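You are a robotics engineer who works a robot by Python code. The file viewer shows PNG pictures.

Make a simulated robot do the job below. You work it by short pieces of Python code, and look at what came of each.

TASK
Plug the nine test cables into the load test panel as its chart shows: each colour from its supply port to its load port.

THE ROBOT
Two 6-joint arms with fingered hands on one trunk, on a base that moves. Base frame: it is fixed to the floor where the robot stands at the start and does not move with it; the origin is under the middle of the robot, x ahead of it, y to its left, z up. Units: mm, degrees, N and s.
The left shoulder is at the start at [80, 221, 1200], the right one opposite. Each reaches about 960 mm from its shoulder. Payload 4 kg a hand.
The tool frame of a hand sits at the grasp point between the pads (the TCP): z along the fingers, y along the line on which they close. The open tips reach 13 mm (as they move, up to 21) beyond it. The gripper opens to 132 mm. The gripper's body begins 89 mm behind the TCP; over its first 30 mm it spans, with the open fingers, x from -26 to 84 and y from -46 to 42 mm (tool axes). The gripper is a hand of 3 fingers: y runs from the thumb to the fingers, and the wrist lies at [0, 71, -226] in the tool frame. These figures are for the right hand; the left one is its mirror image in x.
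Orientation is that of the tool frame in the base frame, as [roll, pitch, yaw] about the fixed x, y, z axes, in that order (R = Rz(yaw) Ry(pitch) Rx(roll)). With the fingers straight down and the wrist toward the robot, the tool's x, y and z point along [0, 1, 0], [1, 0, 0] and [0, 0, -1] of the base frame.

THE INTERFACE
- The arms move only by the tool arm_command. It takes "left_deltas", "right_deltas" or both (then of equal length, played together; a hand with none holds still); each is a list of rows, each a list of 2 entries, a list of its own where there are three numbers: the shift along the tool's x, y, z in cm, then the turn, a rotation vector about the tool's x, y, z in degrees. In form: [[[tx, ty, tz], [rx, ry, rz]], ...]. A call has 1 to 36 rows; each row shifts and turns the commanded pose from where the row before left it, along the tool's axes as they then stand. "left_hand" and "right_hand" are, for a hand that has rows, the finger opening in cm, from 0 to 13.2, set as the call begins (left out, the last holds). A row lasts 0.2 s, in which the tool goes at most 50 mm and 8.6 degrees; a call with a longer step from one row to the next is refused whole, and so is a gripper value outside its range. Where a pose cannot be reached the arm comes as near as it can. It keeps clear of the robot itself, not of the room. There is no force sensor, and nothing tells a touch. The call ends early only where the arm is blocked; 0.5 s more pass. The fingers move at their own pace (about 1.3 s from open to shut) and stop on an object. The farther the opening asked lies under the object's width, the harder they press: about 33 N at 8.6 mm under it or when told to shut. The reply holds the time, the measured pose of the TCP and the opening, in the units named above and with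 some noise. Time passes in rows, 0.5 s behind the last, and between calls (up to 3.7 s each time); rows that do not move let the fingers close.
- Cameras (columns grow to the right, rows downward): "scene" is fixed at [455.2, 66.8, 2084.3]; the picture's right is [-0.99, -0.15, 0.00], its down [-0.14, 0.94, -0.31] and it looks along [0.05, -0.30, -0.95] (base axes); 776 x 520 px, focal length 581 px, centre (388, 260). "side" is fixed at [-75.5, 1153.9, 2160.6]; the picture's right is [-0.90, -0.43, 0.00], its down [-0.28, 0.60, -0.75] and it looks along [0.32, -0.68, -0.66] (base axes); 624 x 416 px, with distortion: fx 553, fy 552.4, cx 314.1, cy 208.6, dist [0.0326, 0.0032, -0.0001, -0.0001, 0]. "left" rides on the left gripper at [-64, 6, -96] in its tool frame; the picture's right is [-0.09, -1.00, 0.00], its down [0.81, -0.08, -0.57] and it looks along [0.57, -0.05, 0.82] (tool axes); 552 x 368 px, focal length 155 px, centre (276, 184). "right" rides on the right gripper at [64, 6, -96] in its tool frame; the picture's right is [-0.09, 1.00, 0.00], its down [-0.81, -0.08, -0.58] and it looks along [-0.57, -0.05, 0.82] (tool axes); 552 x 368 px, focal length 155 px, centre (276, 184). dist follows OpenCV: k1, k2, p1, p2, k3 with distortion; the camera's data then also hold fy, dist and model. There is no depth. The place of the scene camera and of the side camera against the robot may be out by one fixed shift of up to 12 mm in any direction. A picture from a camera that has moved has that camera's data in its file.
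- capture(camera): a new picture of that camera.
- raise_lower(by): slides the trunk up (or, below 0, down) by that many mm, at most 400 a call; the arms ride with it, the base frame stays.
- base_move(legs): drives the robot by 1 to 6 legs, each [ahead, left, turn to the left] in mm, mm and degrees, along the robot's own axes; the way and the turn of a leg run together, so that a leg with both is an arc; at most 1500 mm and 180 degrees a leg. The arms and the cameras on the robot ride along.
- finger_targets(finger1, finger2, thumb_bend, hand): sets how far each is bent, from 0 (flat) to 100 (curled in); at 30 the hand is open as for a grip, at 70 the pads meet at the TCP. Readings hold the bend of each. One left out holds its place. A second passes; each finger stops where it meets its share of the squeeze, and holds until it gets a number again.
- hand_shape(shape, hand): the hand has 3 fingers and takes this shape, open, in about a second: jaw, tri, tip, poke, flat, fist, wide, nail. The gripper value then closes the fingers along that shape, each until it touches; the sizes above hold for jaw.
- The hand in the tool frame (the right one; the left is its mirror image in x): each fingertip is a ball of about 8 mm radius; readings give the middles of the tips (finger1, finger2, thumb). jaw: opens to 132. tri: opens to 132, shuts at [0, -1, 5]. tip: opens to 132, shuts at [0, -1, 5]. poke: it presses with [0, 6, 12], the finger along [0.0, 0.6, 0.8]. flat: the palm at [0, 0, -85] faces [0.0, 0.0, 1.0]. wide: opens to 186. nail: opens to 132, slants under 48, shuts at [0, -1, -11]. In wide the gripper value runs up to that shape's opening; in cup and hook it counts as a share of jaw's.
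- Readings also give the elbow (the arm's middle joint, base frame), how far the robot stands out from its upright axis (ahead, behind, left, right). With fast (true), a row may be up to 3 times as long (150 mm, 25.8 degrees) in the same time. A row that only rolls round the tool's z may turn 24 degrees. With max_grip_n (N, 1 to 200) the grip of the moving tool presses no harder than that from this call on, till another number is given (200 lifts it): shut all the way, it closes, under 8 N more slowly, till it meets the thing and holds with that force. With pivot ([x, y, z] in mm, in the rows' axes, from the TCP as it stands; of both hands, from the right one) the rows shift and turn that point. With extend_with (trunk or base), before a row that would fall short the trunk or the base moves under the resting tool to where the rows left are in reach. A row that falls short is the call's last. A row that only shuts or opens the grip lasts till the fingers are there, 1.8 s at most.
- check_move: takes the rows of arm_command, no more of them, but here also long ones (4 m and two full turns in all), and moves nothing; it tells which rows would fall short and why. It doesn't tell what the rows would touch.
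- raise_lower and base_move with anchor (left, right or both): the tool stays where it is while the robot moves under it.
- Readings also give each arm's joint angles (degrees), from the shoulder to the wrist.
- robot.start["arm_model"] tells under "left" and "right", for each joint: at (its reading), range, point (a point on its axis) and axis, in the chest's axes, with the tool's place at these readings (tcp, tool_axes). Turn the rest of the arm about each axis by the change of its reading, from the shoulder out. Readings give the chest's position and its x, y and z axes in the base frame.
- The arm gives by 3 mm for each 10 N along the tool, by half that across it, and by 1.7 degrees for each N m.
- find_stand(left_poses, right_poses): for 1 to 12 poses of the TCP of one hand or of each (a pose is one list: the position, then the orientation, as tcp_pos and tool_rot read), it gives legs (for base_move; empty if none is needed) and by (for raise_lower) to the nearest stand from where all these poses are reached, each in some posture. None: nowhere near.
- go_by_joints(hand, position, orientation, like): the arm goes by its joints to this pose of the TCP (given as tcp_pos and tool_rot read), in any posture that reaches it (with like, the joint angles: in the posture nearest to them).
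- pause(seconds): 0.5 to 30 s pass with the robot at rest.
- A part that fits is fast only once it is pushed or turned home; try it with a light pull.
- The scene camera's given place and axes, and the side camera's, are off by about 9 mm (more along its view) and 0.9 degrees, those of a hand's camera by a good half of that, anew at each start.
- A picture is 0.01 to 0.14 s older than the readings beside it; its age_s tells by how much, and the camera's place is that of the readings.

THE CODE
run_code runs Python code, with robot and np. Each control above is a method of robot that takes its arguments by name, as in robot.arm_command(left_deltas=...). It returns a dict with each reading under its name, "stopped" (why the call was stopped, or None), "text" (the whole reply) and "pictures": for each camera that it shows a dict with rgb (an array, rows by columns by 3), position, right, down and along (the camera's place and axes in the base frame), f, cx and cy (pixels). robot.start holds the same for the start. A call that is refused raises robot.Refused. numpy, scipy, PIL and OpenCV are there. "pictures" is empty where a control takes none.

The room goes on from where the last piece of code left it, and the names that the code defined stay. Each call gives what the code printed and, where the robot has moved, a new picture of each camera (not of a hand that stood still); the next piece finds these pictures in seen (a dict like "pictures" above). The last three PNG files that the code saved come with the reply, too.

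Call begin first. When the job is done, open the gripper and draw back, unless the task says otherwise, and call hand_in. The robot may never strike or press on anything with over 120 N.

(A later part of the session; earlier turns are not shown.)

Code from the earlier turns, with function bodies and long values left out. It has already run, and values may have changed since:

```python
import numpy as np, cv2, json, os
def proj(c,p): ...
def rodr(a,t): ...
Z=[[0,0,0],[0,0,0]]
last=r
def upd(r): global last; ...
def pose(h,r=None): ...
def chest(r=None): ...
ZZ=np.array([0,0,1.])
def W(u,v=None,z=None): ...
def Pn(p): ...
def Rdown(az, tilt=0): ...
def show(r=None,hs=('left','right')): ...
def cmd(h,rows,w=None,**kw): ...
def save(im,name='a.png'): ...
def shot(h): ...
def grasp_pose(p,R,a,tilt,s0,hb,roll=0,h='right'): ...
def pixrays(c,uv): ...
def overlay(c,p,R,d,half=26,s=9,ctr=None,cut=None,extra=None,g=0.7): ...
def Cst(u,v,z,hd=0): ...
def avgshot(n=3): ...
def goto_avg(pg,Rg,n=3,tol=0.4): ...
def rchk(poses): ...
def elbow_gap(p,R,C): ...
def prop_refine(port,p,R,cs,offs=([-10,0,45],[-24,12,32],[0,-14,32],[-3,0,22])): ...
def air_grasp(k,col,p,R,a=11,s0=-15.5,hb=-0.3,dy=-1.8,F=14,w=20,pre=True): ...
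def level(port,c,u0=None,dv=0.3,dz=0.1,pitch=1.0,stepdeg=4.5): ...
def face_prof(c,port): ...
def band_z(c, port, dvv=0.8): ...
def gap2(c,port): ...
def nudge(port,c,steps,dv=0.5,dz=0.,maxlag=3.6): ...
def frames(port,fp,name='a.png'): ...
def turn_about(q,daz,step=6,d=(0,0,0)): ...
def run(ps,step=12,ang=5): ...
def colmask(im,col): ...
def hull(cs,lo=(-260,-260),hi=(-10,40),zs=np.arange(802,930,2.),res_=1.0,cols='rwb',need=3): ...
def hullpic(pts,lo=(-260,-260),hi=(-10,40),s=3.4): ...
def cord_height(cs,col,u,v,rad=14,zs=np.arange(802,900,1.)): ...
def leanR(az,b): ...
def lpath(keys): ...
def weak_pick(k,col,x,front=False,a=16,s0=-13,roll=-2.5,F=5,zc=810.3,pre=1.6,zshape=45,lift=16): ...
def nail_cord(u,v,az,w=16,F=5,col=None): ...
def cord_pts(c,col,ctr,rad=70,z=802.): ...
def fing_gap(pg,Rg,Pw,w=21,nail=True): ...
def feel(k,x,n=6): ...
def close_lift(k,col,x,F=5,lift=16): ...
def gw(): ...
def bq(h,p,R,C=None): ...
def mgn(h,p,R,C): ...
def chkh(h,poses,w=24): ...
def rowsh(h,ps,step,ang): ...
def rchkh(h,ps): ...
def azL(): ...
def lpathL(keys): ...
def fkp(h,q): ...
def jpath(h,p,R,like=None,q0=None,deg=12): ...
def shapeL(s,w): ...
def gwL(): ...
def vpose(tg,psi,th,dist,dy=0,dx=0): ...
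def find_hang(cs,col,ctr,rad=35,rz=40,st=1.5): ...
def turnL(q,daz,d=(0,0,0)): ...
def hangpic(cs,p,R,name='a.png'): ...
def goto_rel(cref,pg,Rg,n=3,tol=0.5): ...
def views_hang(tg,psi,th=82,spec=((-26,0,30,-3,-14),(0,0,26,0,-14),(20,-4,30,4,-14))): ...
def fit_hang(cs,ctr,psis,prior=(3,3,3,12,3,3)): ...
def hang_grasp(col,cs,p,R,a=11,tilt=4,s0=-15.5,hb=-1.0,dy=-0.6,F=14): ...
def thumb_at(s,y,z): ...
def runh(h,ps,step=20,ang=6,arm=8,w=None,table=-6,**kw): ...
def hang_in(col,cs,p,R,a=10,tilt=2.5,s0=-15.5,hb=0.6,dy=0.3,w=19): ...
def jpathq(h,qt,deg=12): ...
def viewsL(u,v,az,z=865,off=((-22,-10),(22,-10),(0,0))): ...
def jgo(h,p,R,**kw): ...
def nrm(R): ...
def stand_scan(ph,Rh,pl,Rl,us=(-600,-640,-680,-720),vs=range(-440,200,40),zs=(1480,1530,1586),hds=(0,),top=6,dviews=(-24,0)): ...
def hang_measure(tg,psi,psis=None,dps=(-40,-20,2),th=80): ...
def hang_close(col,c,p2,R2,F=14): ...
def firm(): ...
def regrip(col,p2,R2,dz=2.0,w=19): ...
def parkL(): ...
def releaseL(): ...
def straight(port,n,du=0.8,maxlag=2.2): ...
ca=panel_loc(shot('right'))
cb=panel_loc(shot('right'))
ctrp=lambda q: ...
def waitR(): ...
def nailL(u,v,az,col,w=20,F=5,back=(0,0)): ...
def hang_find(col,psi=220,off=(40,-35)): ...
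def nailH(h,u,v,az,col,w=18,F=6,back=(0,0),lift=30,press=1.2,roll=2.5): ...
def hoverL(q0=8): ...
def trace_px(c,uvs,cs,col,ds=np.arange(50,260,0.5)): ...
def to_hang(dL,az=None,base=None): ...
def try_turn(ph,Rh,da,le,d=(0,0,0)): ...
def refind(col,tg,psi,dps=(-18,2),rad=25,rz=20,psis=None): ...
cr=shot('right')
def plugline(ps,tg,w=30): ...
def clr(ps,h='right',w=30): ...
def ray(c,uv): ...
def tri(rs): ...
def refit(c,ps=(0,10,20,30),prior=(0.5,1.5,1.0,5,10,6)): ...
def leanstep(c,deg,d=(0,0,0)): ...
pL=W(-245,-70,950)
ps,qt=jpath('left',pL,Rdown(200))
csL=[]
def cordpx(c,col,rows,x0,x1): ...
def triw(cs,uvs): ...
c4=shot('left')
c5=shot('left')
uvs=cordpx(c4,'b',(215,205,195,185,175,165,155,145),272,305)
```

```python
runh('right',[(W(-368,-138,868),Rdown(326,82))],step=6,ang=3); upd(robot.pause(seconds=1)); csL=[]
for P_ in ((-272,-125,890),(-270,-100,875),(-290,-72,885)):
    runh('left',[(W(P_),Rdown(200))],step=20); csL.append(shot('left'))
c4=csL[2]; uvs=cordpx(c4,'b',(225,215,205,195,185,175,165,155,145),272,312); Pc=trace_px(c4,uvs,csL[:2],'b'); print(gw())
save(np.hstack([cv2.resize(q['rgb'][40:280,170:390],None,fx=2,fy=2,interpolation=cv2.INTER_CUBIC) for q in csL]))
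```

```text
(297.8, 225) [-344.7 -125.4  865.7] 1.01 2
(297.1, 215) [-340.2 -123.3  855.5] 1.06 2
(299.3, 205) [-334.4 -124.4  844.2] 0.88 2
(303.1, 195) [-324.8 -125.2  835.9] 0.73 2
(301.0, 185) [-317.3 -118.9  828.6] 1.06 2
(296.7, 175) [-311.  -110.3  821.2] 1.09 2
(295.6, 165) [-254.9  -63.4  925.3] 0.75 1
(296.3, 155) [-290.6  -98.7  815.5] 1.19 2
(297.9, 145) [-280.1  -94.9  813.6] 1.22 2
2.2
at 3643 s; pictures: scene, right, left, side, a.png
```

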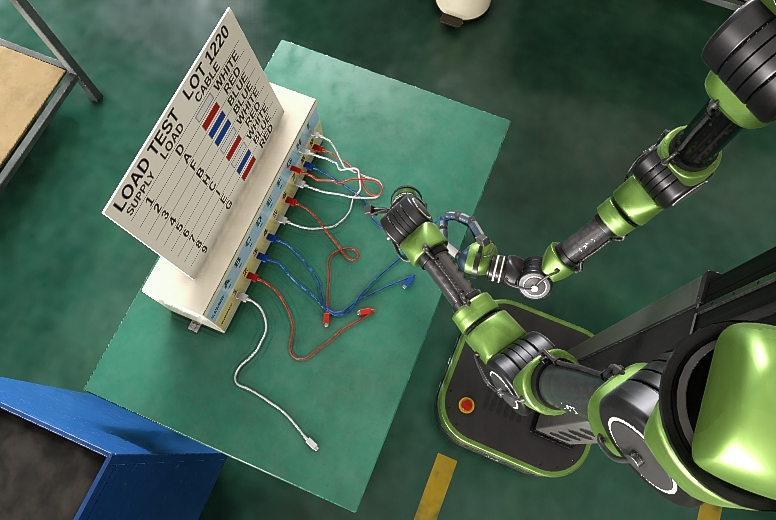

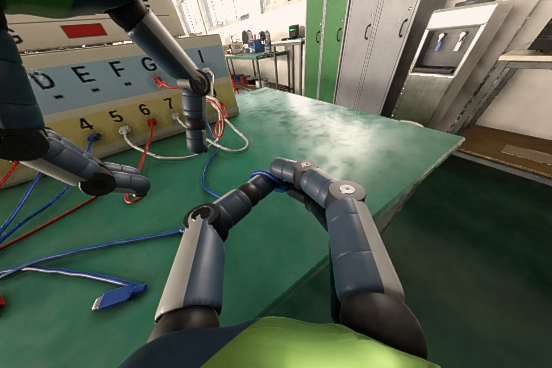

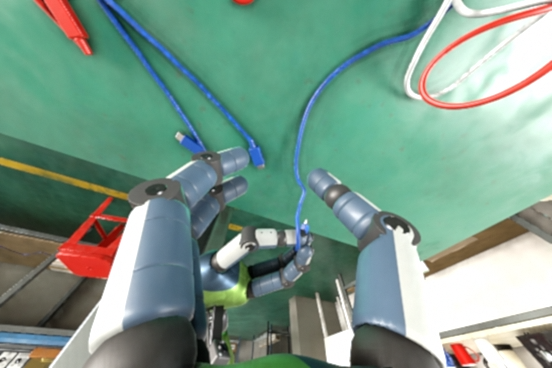

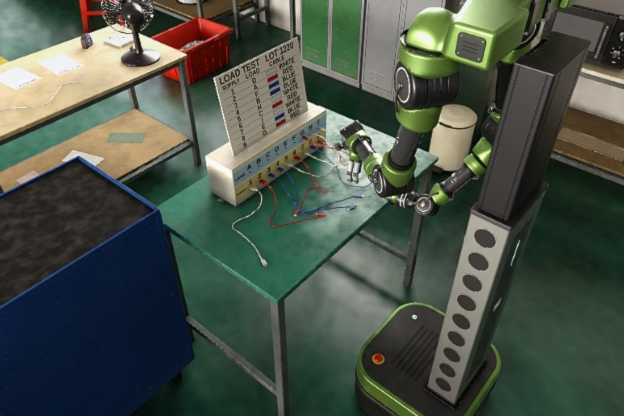

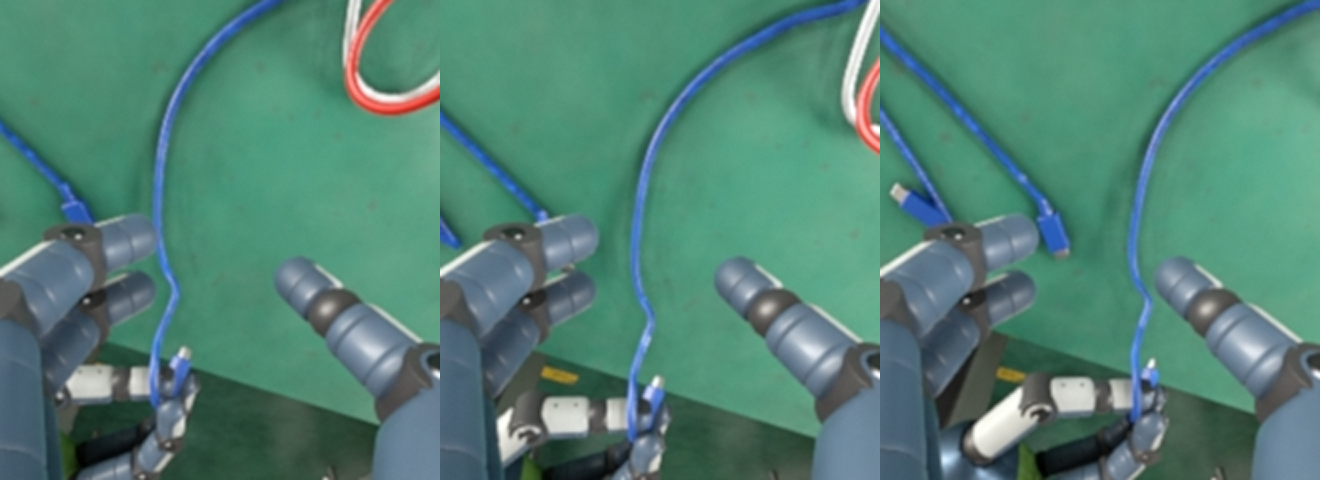

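```python
RL=Rdown(205,20); tgt=W(-320,-121,832); ps=[(tgt-RL[:,2]*45,RL),(tgt-RL[:,2]*20,RL),(tgt,RL)]; print(chkh('left',ps),mgn('left',tgt,RL,chest()))
runh('left',ps[:2],step=12,w=24,arm=3); ca=shot('left'); runh('left',ps[2:],step=8,arm=3); cb=shot('left'); cr=shot('right')
save(np.hstack([cv2.resize(q['rgb'][100:270,190:360],None,fx=2.6,fy=2.6,interpolation=cv2.INTER_CUBIC) for q in (ca,cb,cr)]))
```

```text
{'joint': 35, 'table': 14, 'panel': 196, 'arm': 1} (42, array([-33.54,  22.72,   0.  ,  45.59,  47.29, -49.45, 130.34]))
Traceback (most recent call last):
  File "code472", line 2, in <module>
    runh('left',ps[:2],step=12,w=24,arm=3); ca=shot('left'); runh('left',ps[2:],step=8,arm=3); cb=shot('left'); cr=shot('right')
                                                             ~~~~^^^^^^^^^^^^^^^^^^^^^^^^^^^^
  File "code372", line 2, in runh
    o=chkh(h,ps); assert o['joint']>=1 and o['panel']>=2 and o['arm']>=arm and o['table']>=table,o
                         ^^^^^^^^^^^^^^^^^^^^^^^^^^^^^^^^^^^^^^^^^^^^^^^^^^^^^^^^^^^^^^^^^^^^^^^
AssertionError: {'joint': 38, 'table': 14, 'panel': 205, 'arm': 2}
at 3645 s; pictures: scene, left, side
```

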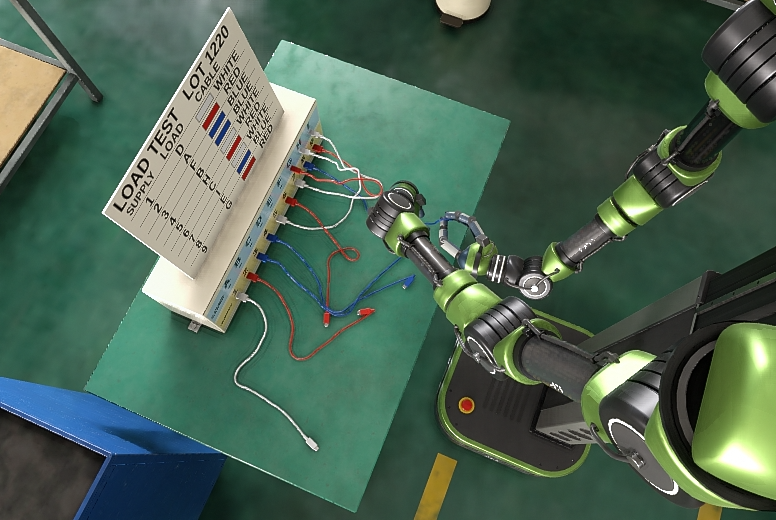

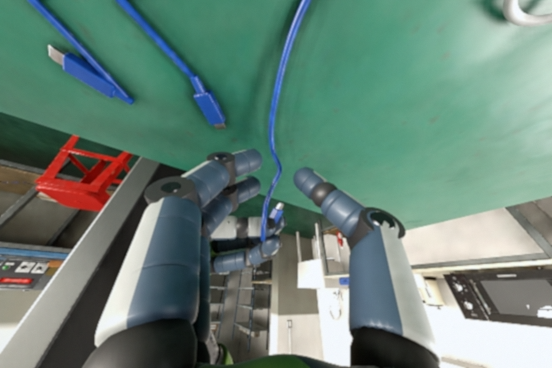

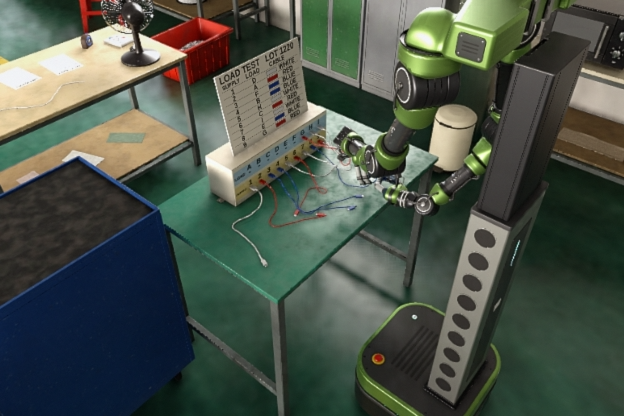

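```python
tgt=W(-316.5,-119,830); runh('left',[(tgt,RL)],step=8,arm=2); cb=shot('left'); cr=shot('right')
save(np.hstack([cv2.resize(q['rgb'][100:270,190:360],None,fx=2.6,fy=2.6,interpolation=cv2.INTER_CUBIC) for q in (ca,cb,cr)]))
print(proj(cb,cb['tp']),proj(cb,W(-321,-122,832)))
```

```text
[276.89 179.16] [279.71 187.95]
at 3646 s; pictures: scene, left, side, a.png
```

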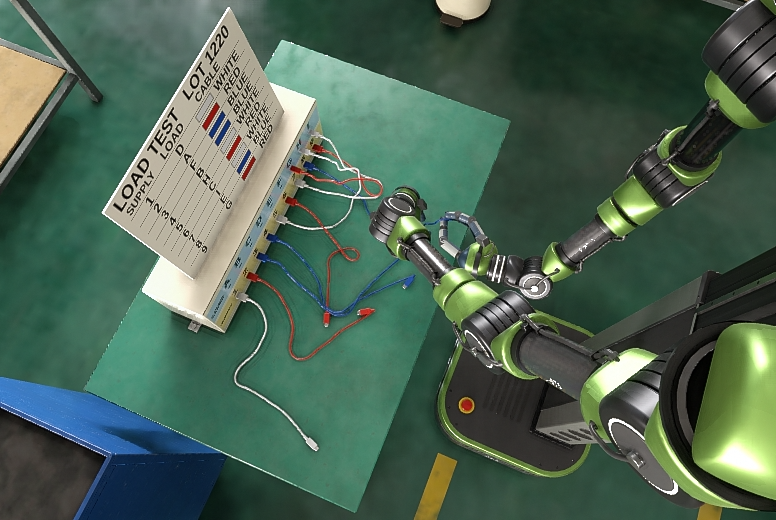

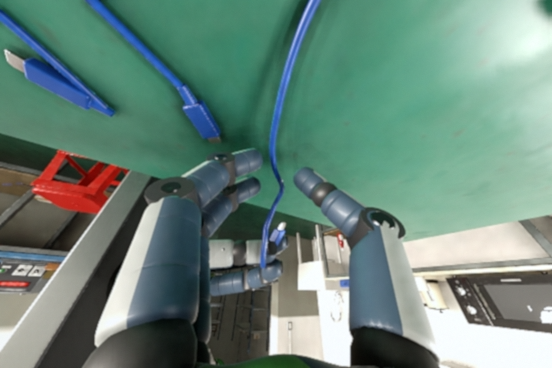

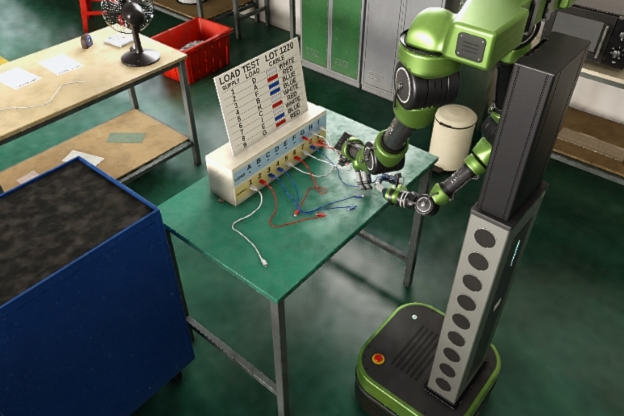

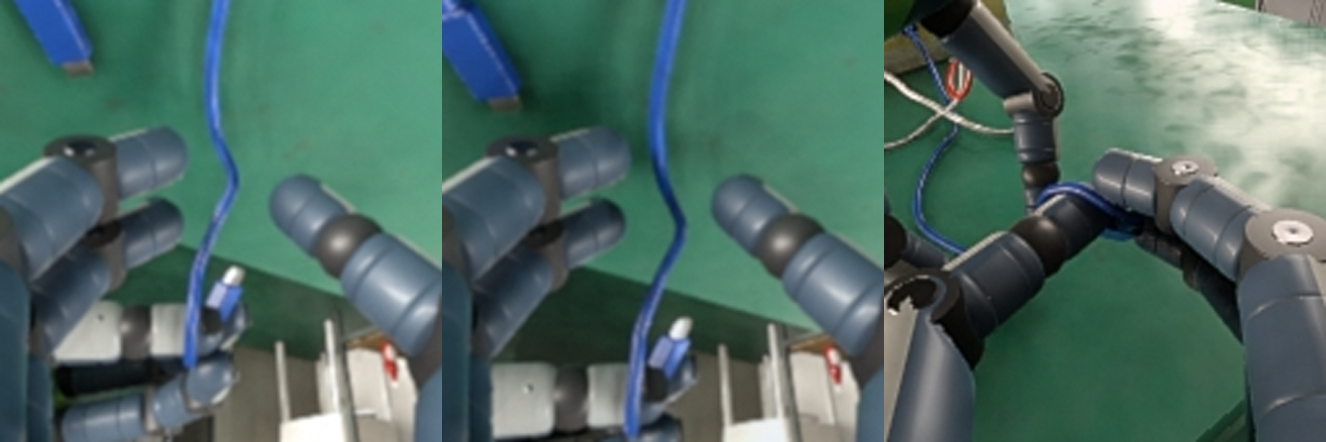

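```python
cmd('left',[Z,Z],w=0,max_grip_n=4); ca=shot('left'); print(gwL(),last['left_fingertips'])
ps=[(W(-308,-117,855),Rdown(200,18)),(W(-308,-117,885),Rdown(195,12)),(W(-318,-120,912),Rdown(190,8))]; print(chkh('left',ps)); runh('left',ps,step=7,arm=2); cb=shot('left'); cr=shot('right'); print(gwL(),gw())
save(np.hstack([cv2.resize(q['rgb'][80:270,190:360],None,fx=2.6,fy=2.6,interpolation=cv2.INTER_CUBIC) for q in (ca,cb,cr)]))
```

```text
0.0 [[-12.8, 5.2, 5.7], [12.0, 4.7, 6.8], [0.4, -5.5, 6.1]]
{'joint': 41, 'table': 16, 'panel': 197, 'arm': 7}
0.0 2.6
at 3651 s; pictures: scene, left, side, a.png
```

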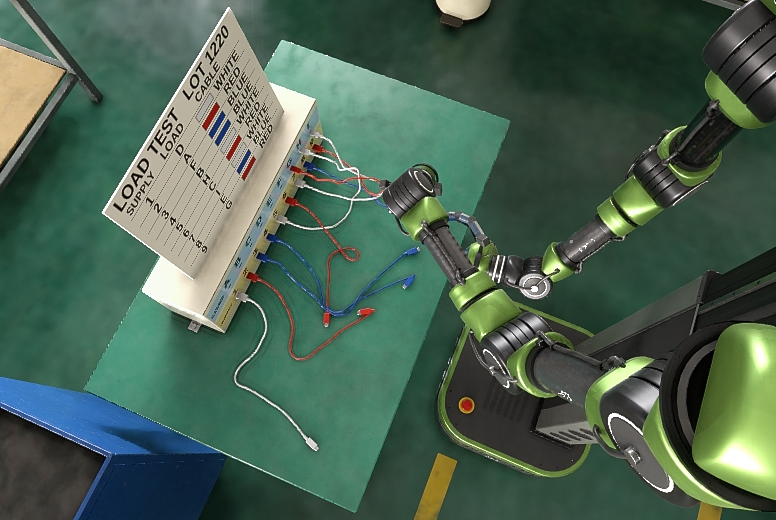

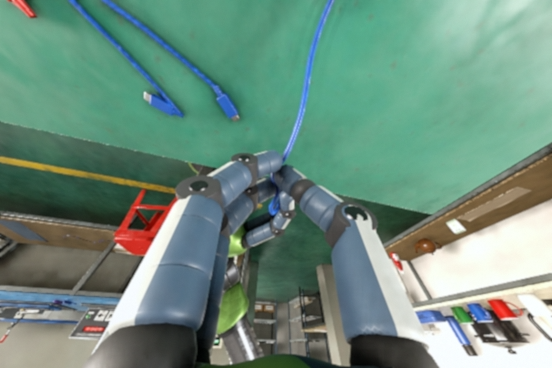

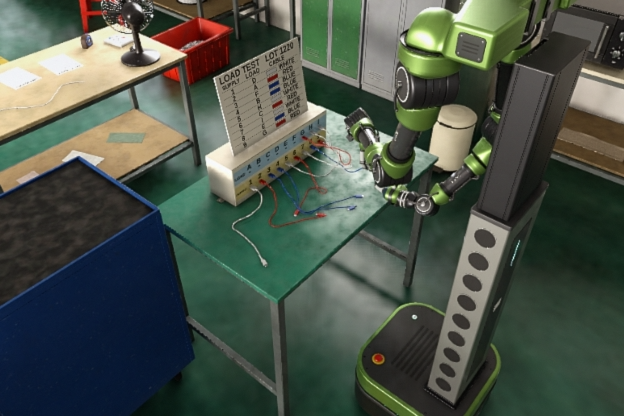

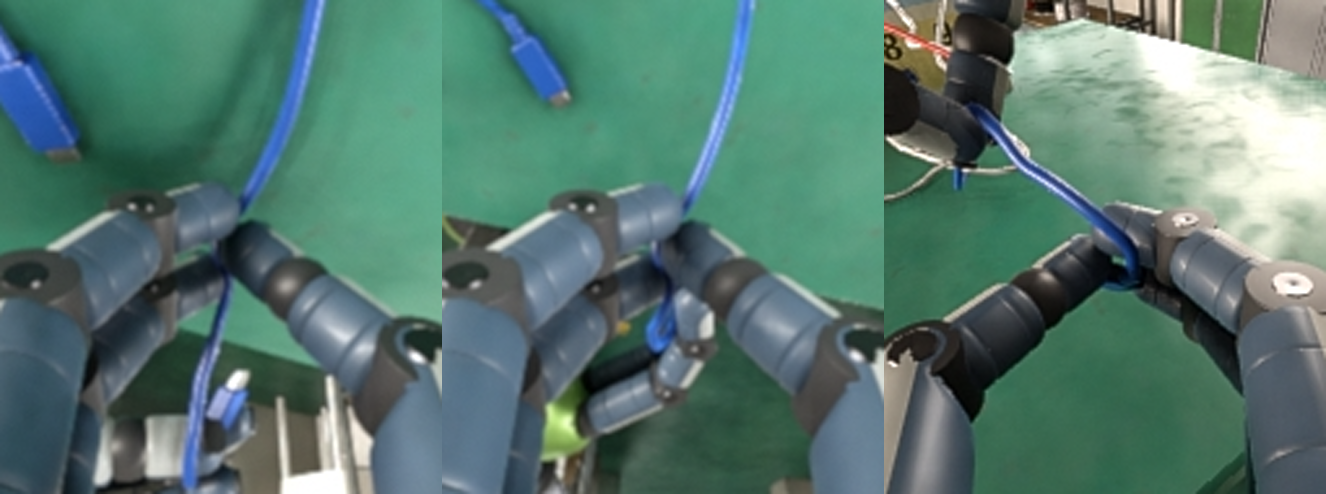

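```python
cmd('right',[Z,Z],w=36,max_grip_n=30); c1=shot('right'); runh('left',[(W(-308,-117,928),Rdown(188,6))],step=8,arm=2); pr,Rr=pose('right'); runh('right',[(pr-Rr[:,2]*30,Rr)],step=10,arm=2); c2=shot('right')
runh('left',[(W(-250,-115,975),Rdown(178))],step=10,arm=2); upd(robot.pause(seconds=4)); c3=shot('right'); print(gwL())
save(np.hstack([cv2.resize(q['rgb'][30:250,190:360],None,fx=2.4,fy=2.4,interpolation=cv2.INTER_CUBIC) for q in (c1,c2,c3)]))
```

```text
0.0
at 3661 s; pictures: scene, right, left, side, a.png
```

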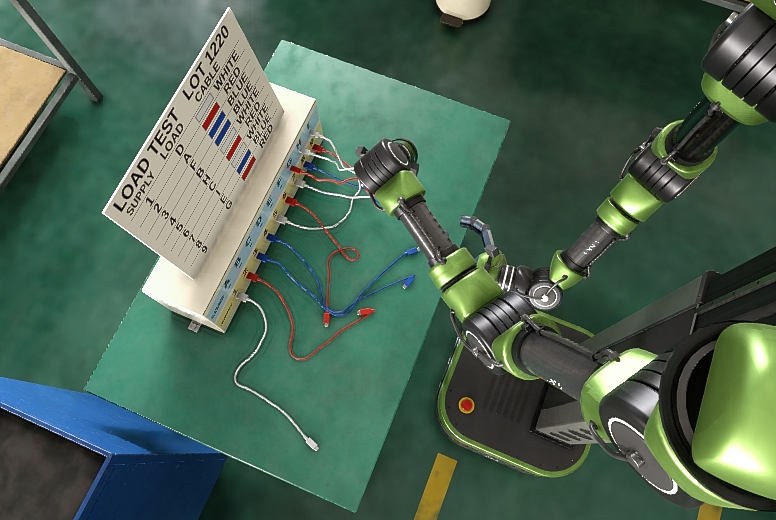

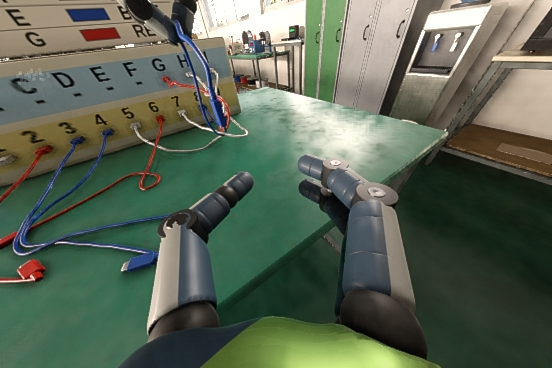

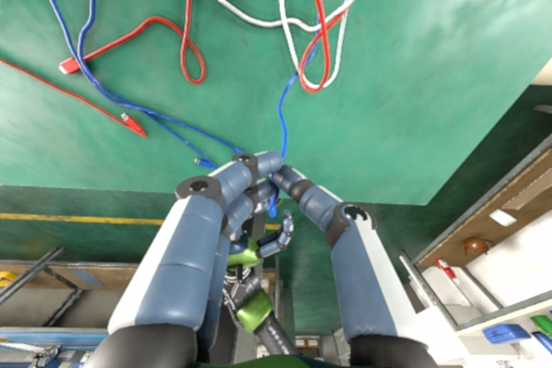

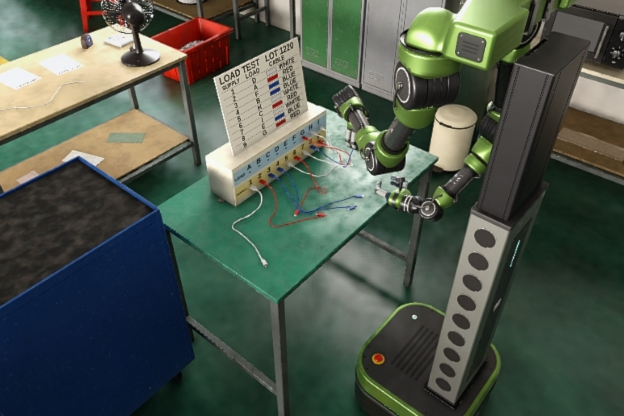

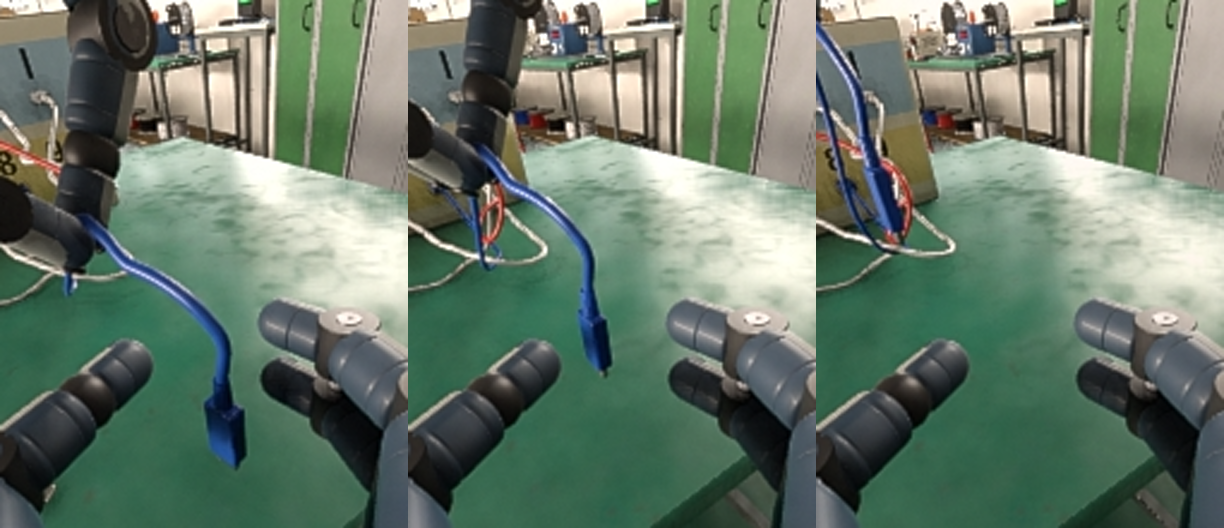

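```python
cmd('right',[Z],w=30); tg=W(-288,-113,895); cs=[c3]
for psi,dx in ((156,-18),(138,-12)):
    runh('right',[vpose(tg,psi,84,55,0,dx)],step=20); cs.append(avgshot(2))
ct,s_=find_hang(cs,'b',tg,rad=30,rz=28); print(Pn(ct),s_); ph,Rh=fit_hang(cs,ct+ZZ*2,(160,200,240,280),prior=(5,5,5,20,15,15)); hangpic(cs,ph,Rh,'b.png')
```

```text
[-310.5 -116.   907.5] 0.6683969030405514
1.053 [-310.5 -116.5  897.1] axis [ 0.   -0.01 -1.  ] normal 271
1.186 [-311.2 -116.   897.9] axis [-0.01 -0.01 -1.  ] normal 249
1.261 [-307.8 -118.1  896.5] axis [ 0.07 -0.03 -1.  ] normal 210
at 3665 s; pictures: scene, right, side, b.png
```

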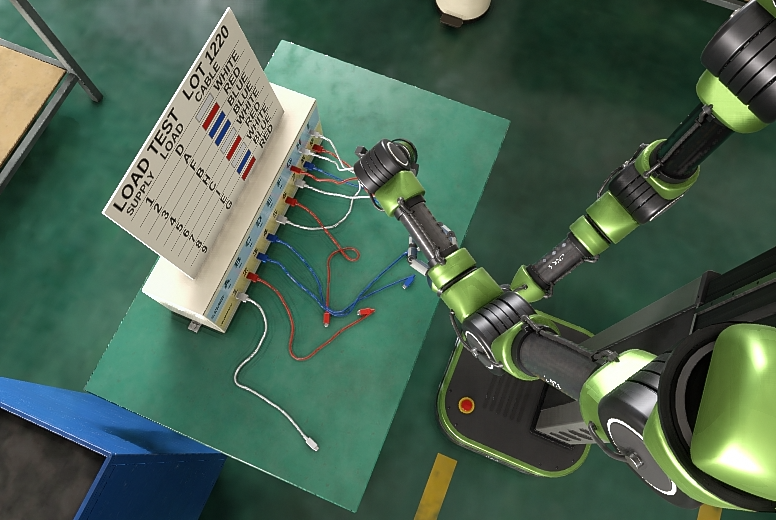

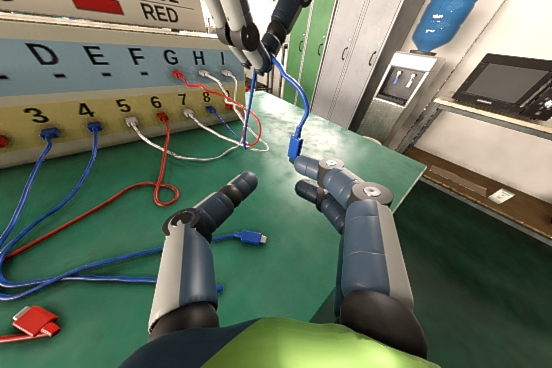

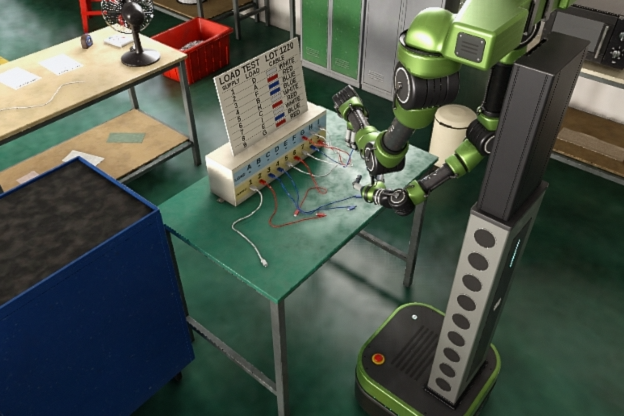

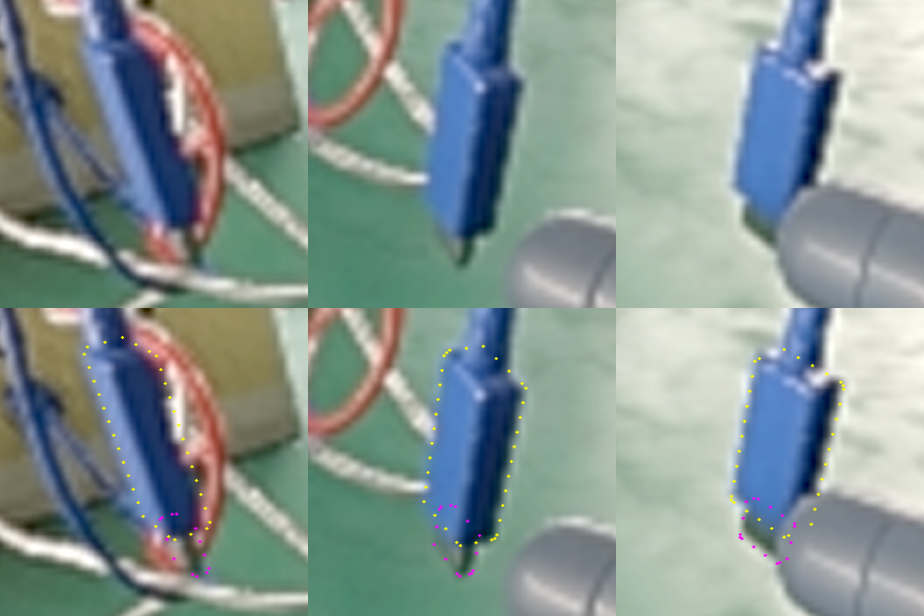

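```python
tg=ph-Rh@[12,0,0]; runh('right',[vpose(tg,150,84,75,0,-15)],step=20)
ps=turnL(ph,-25); print(chkh('left',ps),Pn(ps[-1][0])); runh('left',ps,step=8,ang=4); upd(robot.pause(seconds=6)); cs=[]
for psi,dx in ((158,-18),(146,-16),(132,-12)):
    runh('right',[vpose(tg,psi,84,58,0,dx)],step=20); cs.append(avgshot(2))
ct,s_=find_hang(cs,'b',tg,rad=30,rz=28); print(Pn(ct),s_); ph,Rh=fit_hang(cs,ct+ZZ*2,(180,220,250,280),prior=(5,5,5,20,15,15)); hangpic(cs,ph,Rh,'b.png')
```

```text
{'joint': 29, 'table': 162, 'panel': 188, 'arm': 105} [-255.63 -140.88  975.6 ]
[-309.05 -116.41  908.09] 0.7297086854977589
0.972 [-309.9 -116.9  897. ] axis [ 0.03 -0.03 -1.  ] normal 272
0.983 [-309.9 -116.9  897. ] axis [ 0.04 -0.04 -1.  ] normal 272
1.101 [-309.  -116.8  898.8] axis [ 0.07 -0.04 -1.  ] normal 227
at 3678 s; pictures: scene, right, left, side, b.png
```

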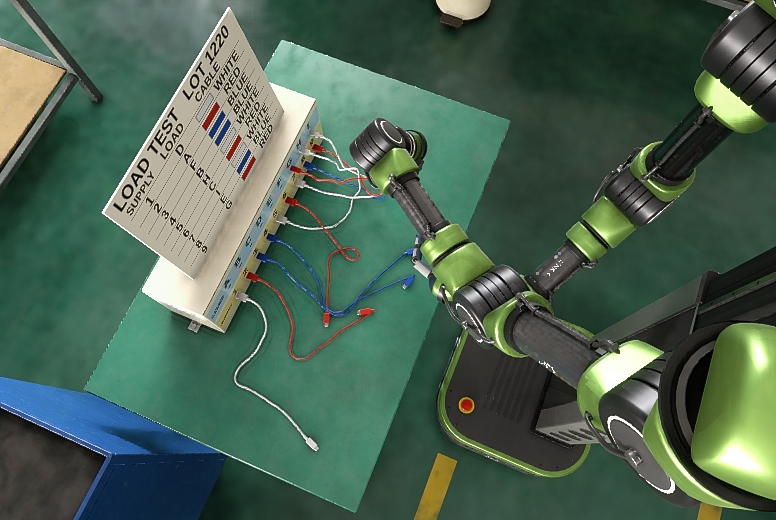

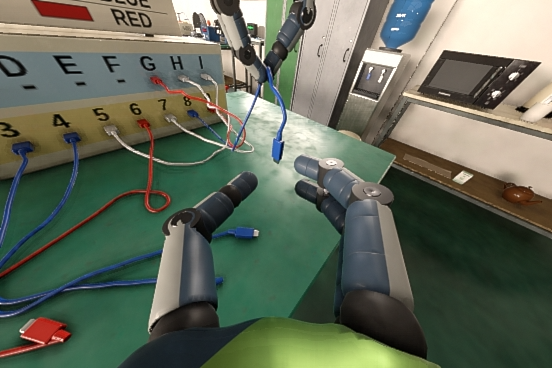

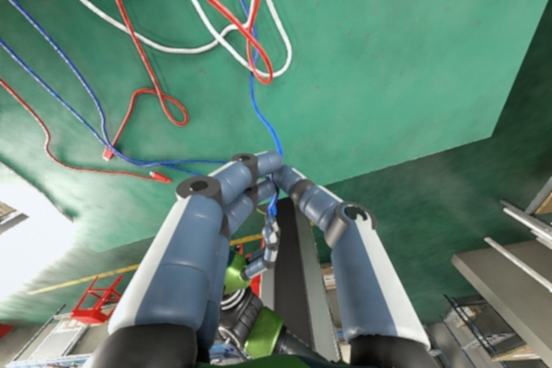

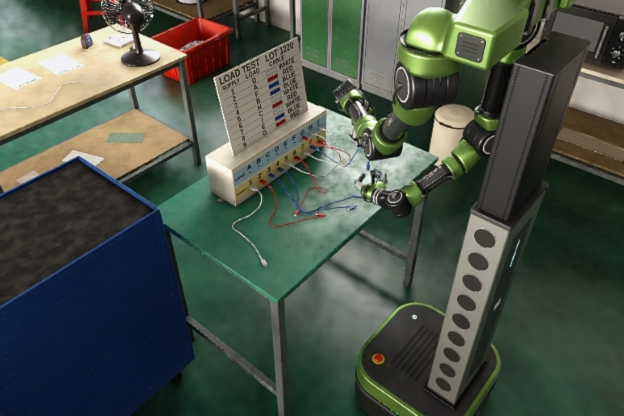

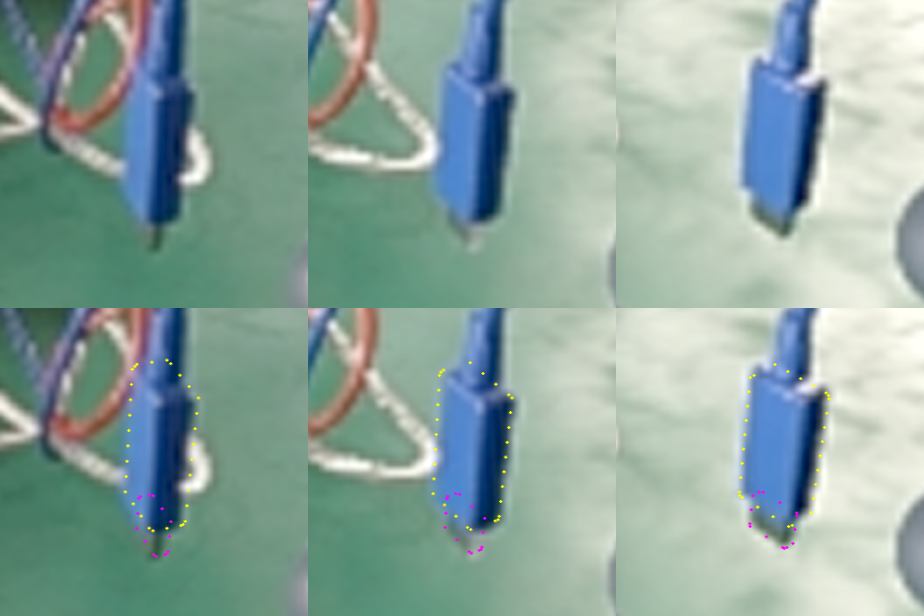

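```python
Rf=Rh@rodr([1,0,0],np.pi); tg=ph-Rh@[12,0,0]; print(nrm(Rf),Pn(tg))
for psi in (100,110,120):
    Rn=rodr([0,0,1],np.radians(psi-nrm(Rf)))@Rf; pg,Rg=grasp_pose(ph,Rn,10,-2,-15.5,1.0); ps=[(pg-Rg[:,2]*35,Rg),(pg,Rg)]; print(psi,mgn('right',pg,Rg,chest()),chkh('right',ps),rchkh('right',ps)[:120])
```

```text
92.15967394098143 [-310.25 -116.47  908.96]
100 (-99, None) {'joint': -999, 'table': 52, 'panel': 259, 'arm': 46} right hand would fall short: row 2, 3 (row 2: the arm is stretched; short by 10.0 mm and 9.0 degrees; the last pose is i
110 (14, array([ -49.94,   22.04,    0.  ,   16.38,  -96.33,  -82.19, -137.14])) {'joint': -999, 'table': 59, 'panel': 267, 'arm': 47} right hand would fall short: row 1 (row 1: the arm is stretched; short by 3.0 mm and 3.0 degrees; another posture of the
120 (27, array([ -51.04,    8.08,    0.  ,   39.47, -101.21,  -74.78, -145.36])) {'joint': 15, 'table': 61, 'panel': 275, 'arm': 49} every row is in reach
right fingertips at the last pose, as now bent (base frame): [[423.0, -445.0, 932.0], [420.0, -448
at 3678 s; pictures: scene, side
```

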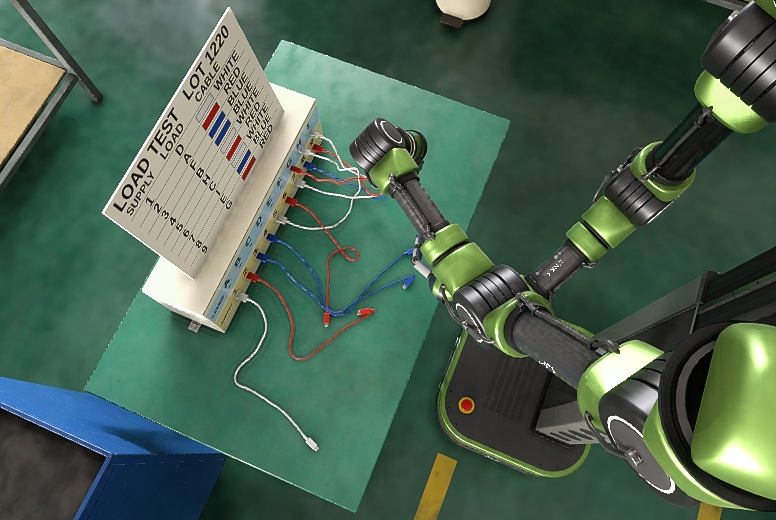

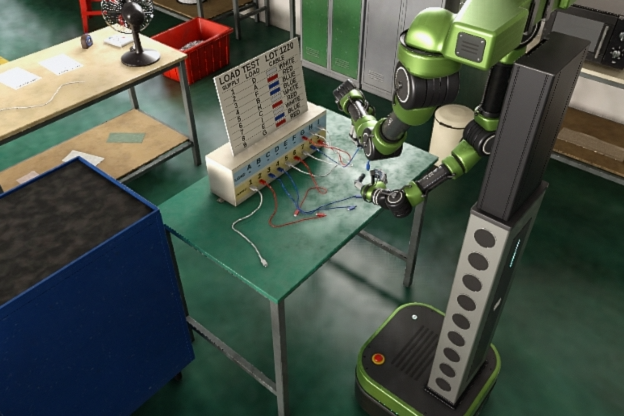

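```python
def twist(ph,Rh,psi0,psi1,F=3):
    tg=ph-Rh@[12,0,0]; P_=lambda psi:grasp_pose(ph,rodr([0,0,1],np.radians(psi-nrm(Rh)))@Rh,10,0,-14.5,0.8)
    pg,Rg=P_(psi0); runh('right',[(pg-Rg[:,2]*35,Rg)],w=24); runh('right',[(pg,Rg)],step=10); c=goto_avg(pg,Rg,n=1,tol=0.7); cmd('right',[Z,Z],w=0,max_grip_n=F); c1=shot('right'); w1=gw()
    n=int(np.ceil(abs(psi1-psi0)/10)); runh('right',[P_(psi0+(psi1-psi0)*s) for s in np.arange(1,n+1)/n],step=8,ang=4); c2=shot('right'); cmd('right',[Z,Z],w=24,max_grip_n=30); c3=shot('right')
    pg,Rg=pose('right'); runh('right',[(pg-Rg[:,2]*32-Rg[:,0]*10,Rg)],step=10,w=28); print('w',w1)
    save(np.hstack([overlay(q,ph,Rh,None,half=22,s=7) for q in (c,c1,c2,c3)]))
twist(ph,Rf,120,158)
upd(robot.pause(seconds=2)); raw,ph,Rh=hang_measure(tg,148,psis=(120,150,200,250),dps=(10,-6,-22),th=82)
```

```text
w 5.6
0.850 [-305.7 -117.4  896.5] axis [ 0.16 -0.   -0.99] normal 164
0.855 [-305.7 -117.5  896.4] axis [ 0.16 -0.01 -0.99] normal 165
0.862 [-305.6 -117.5  896.3] axis [ 0.17 -0.01 -0.99] normal 164
at 3694 s; pictures: scene, right, side, a.png, b.png
```

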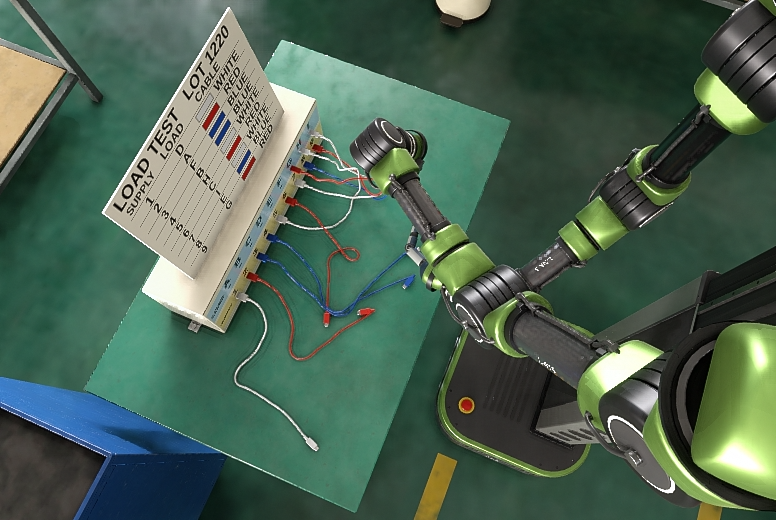

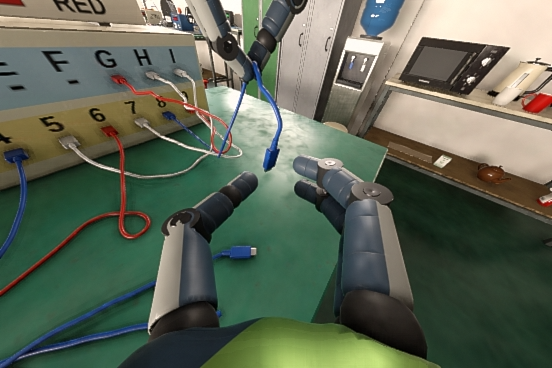

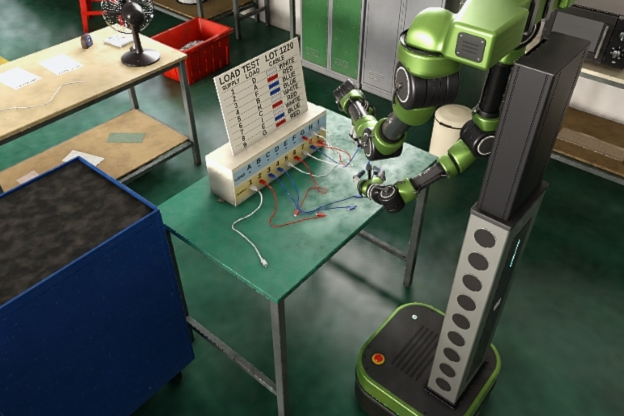

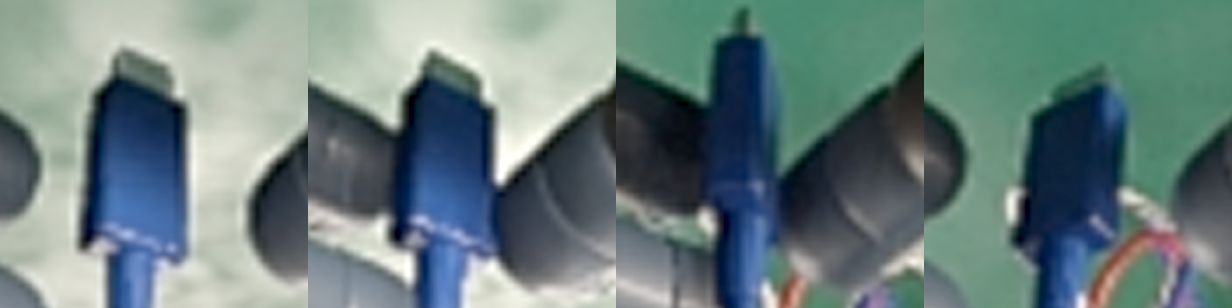

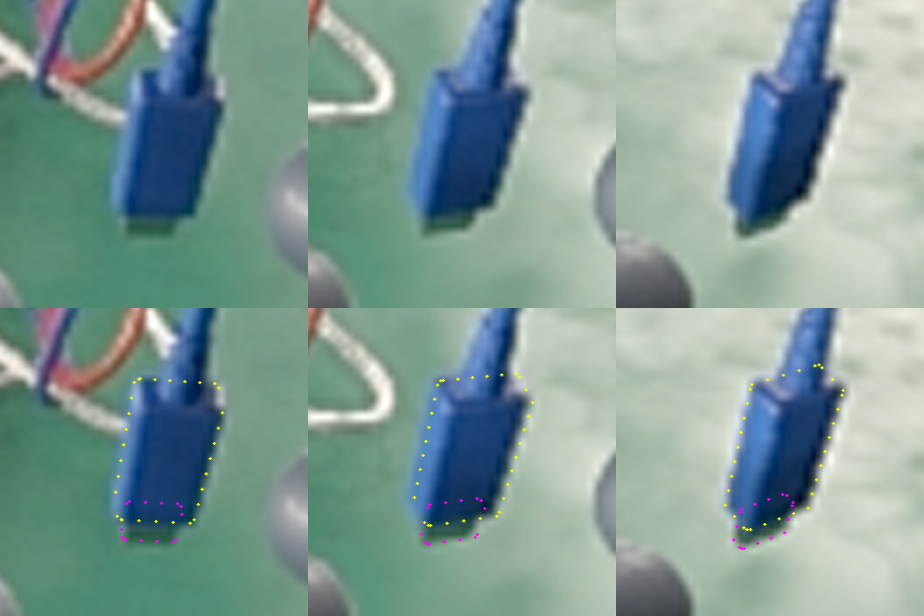

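```python
upd(robot.pause(seconds=12)); tg=ph-Rh@[12,0,0]; raw,ph,Rh=hang_measure(tg,148,psis=(120,150,180),dps=(-22,-6,10),th=82)
```

```text
0.984 [-308.7 -115.4  899.1] axis [ 0.17 -0.04 -0.98] normal 168
0.995 [-308.6 -115.5  899. ] axis [ 0.17 -0.04 -0.98] normal 166
1.135 [-307.5 -117.2  898.9] axis [ 0.21 -0.1  -0.97] normal 132
at 3710 s; pictures: scene, right, side, b.png
```

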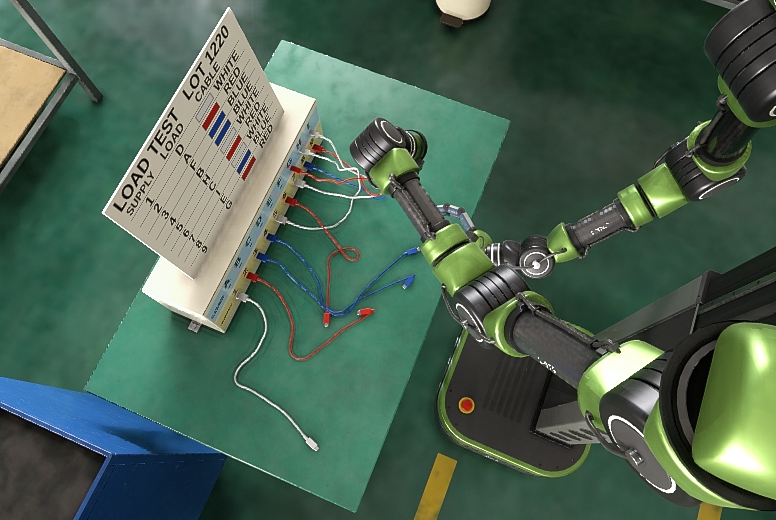

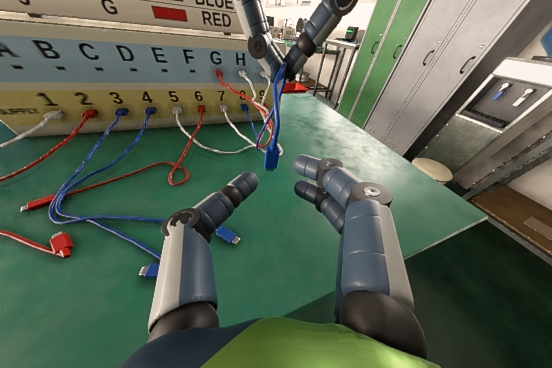

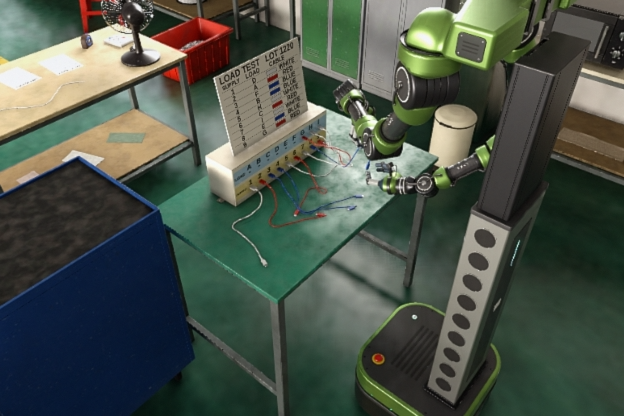

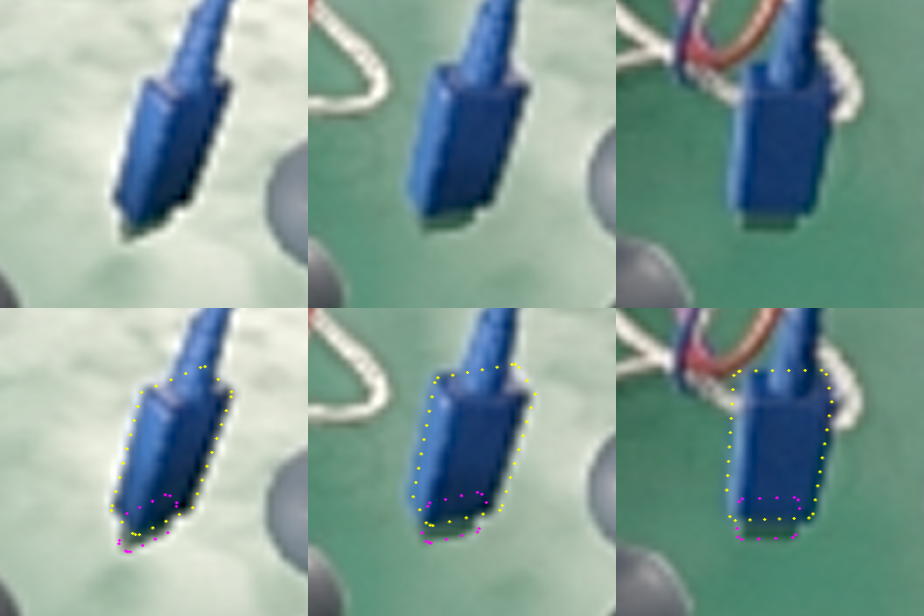

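```python
pg,Rg=grasp_pose(ph,Rh,10,-2,-15.0,1.0); pl,Rl=pose('left')
for u,v in ((-760,25),(-760,-20),(-740,-30),(-760,-60)):
    C=Cst(u,v,1536); print(u,v,[(lambda t:(t[0],t[1].round().astype(int).tolist()))(mgn(h,p,R,C)) for h,p,R in (('right',pg,Rg),('right',pg-Rg[:,2]*30,Rg),('left',pl,Rl))])
ps=[(pg-Rg[:,2]*30,Rg),(pg,Rg)]; print(chkh('right',ps),rchkh('right',ps)[:100])
```

```text
-760 25 [(-13, [-25, -14, 0, 56, 177, -51, -103]), (-9, [-33, -16, 0, 55, -173, -54, -110]), (29, [-35, 30, 0, 62, 40, -86, 97])]
-760 -20 [(-2, [-39, -11, 0, 53, -166, -51, -115]), (8, [-47, -12, 0, 52, -156, -55, -121]), (24, [-31, 25, 0, 69, 40, -91, 96])]
-740 -30 [(7, [-46, -12, 0, 54, -157, -53, -121]), (18, [-56, -13, 0, 53, -146, -58, -127]), (23, [-32, 21, 0, 75, 40, -92, 98])]
-760 -60 [(10, [-48, -7, 0, 50, -154, -53, -123]), (18, [-56, -8, 0, 49, -146, -57, -127]), (20, [-28, 21, 0, 75, 40, -95, 95])]
{'joint': -20, 'table': 57, 'panel': 299, 'arm': 50} right hand would fall short: row 1, 2 (row 1: joint 4 at its end (1 is at the shoulder); short by 1.
at 3710 s; pictures: scene, side
```

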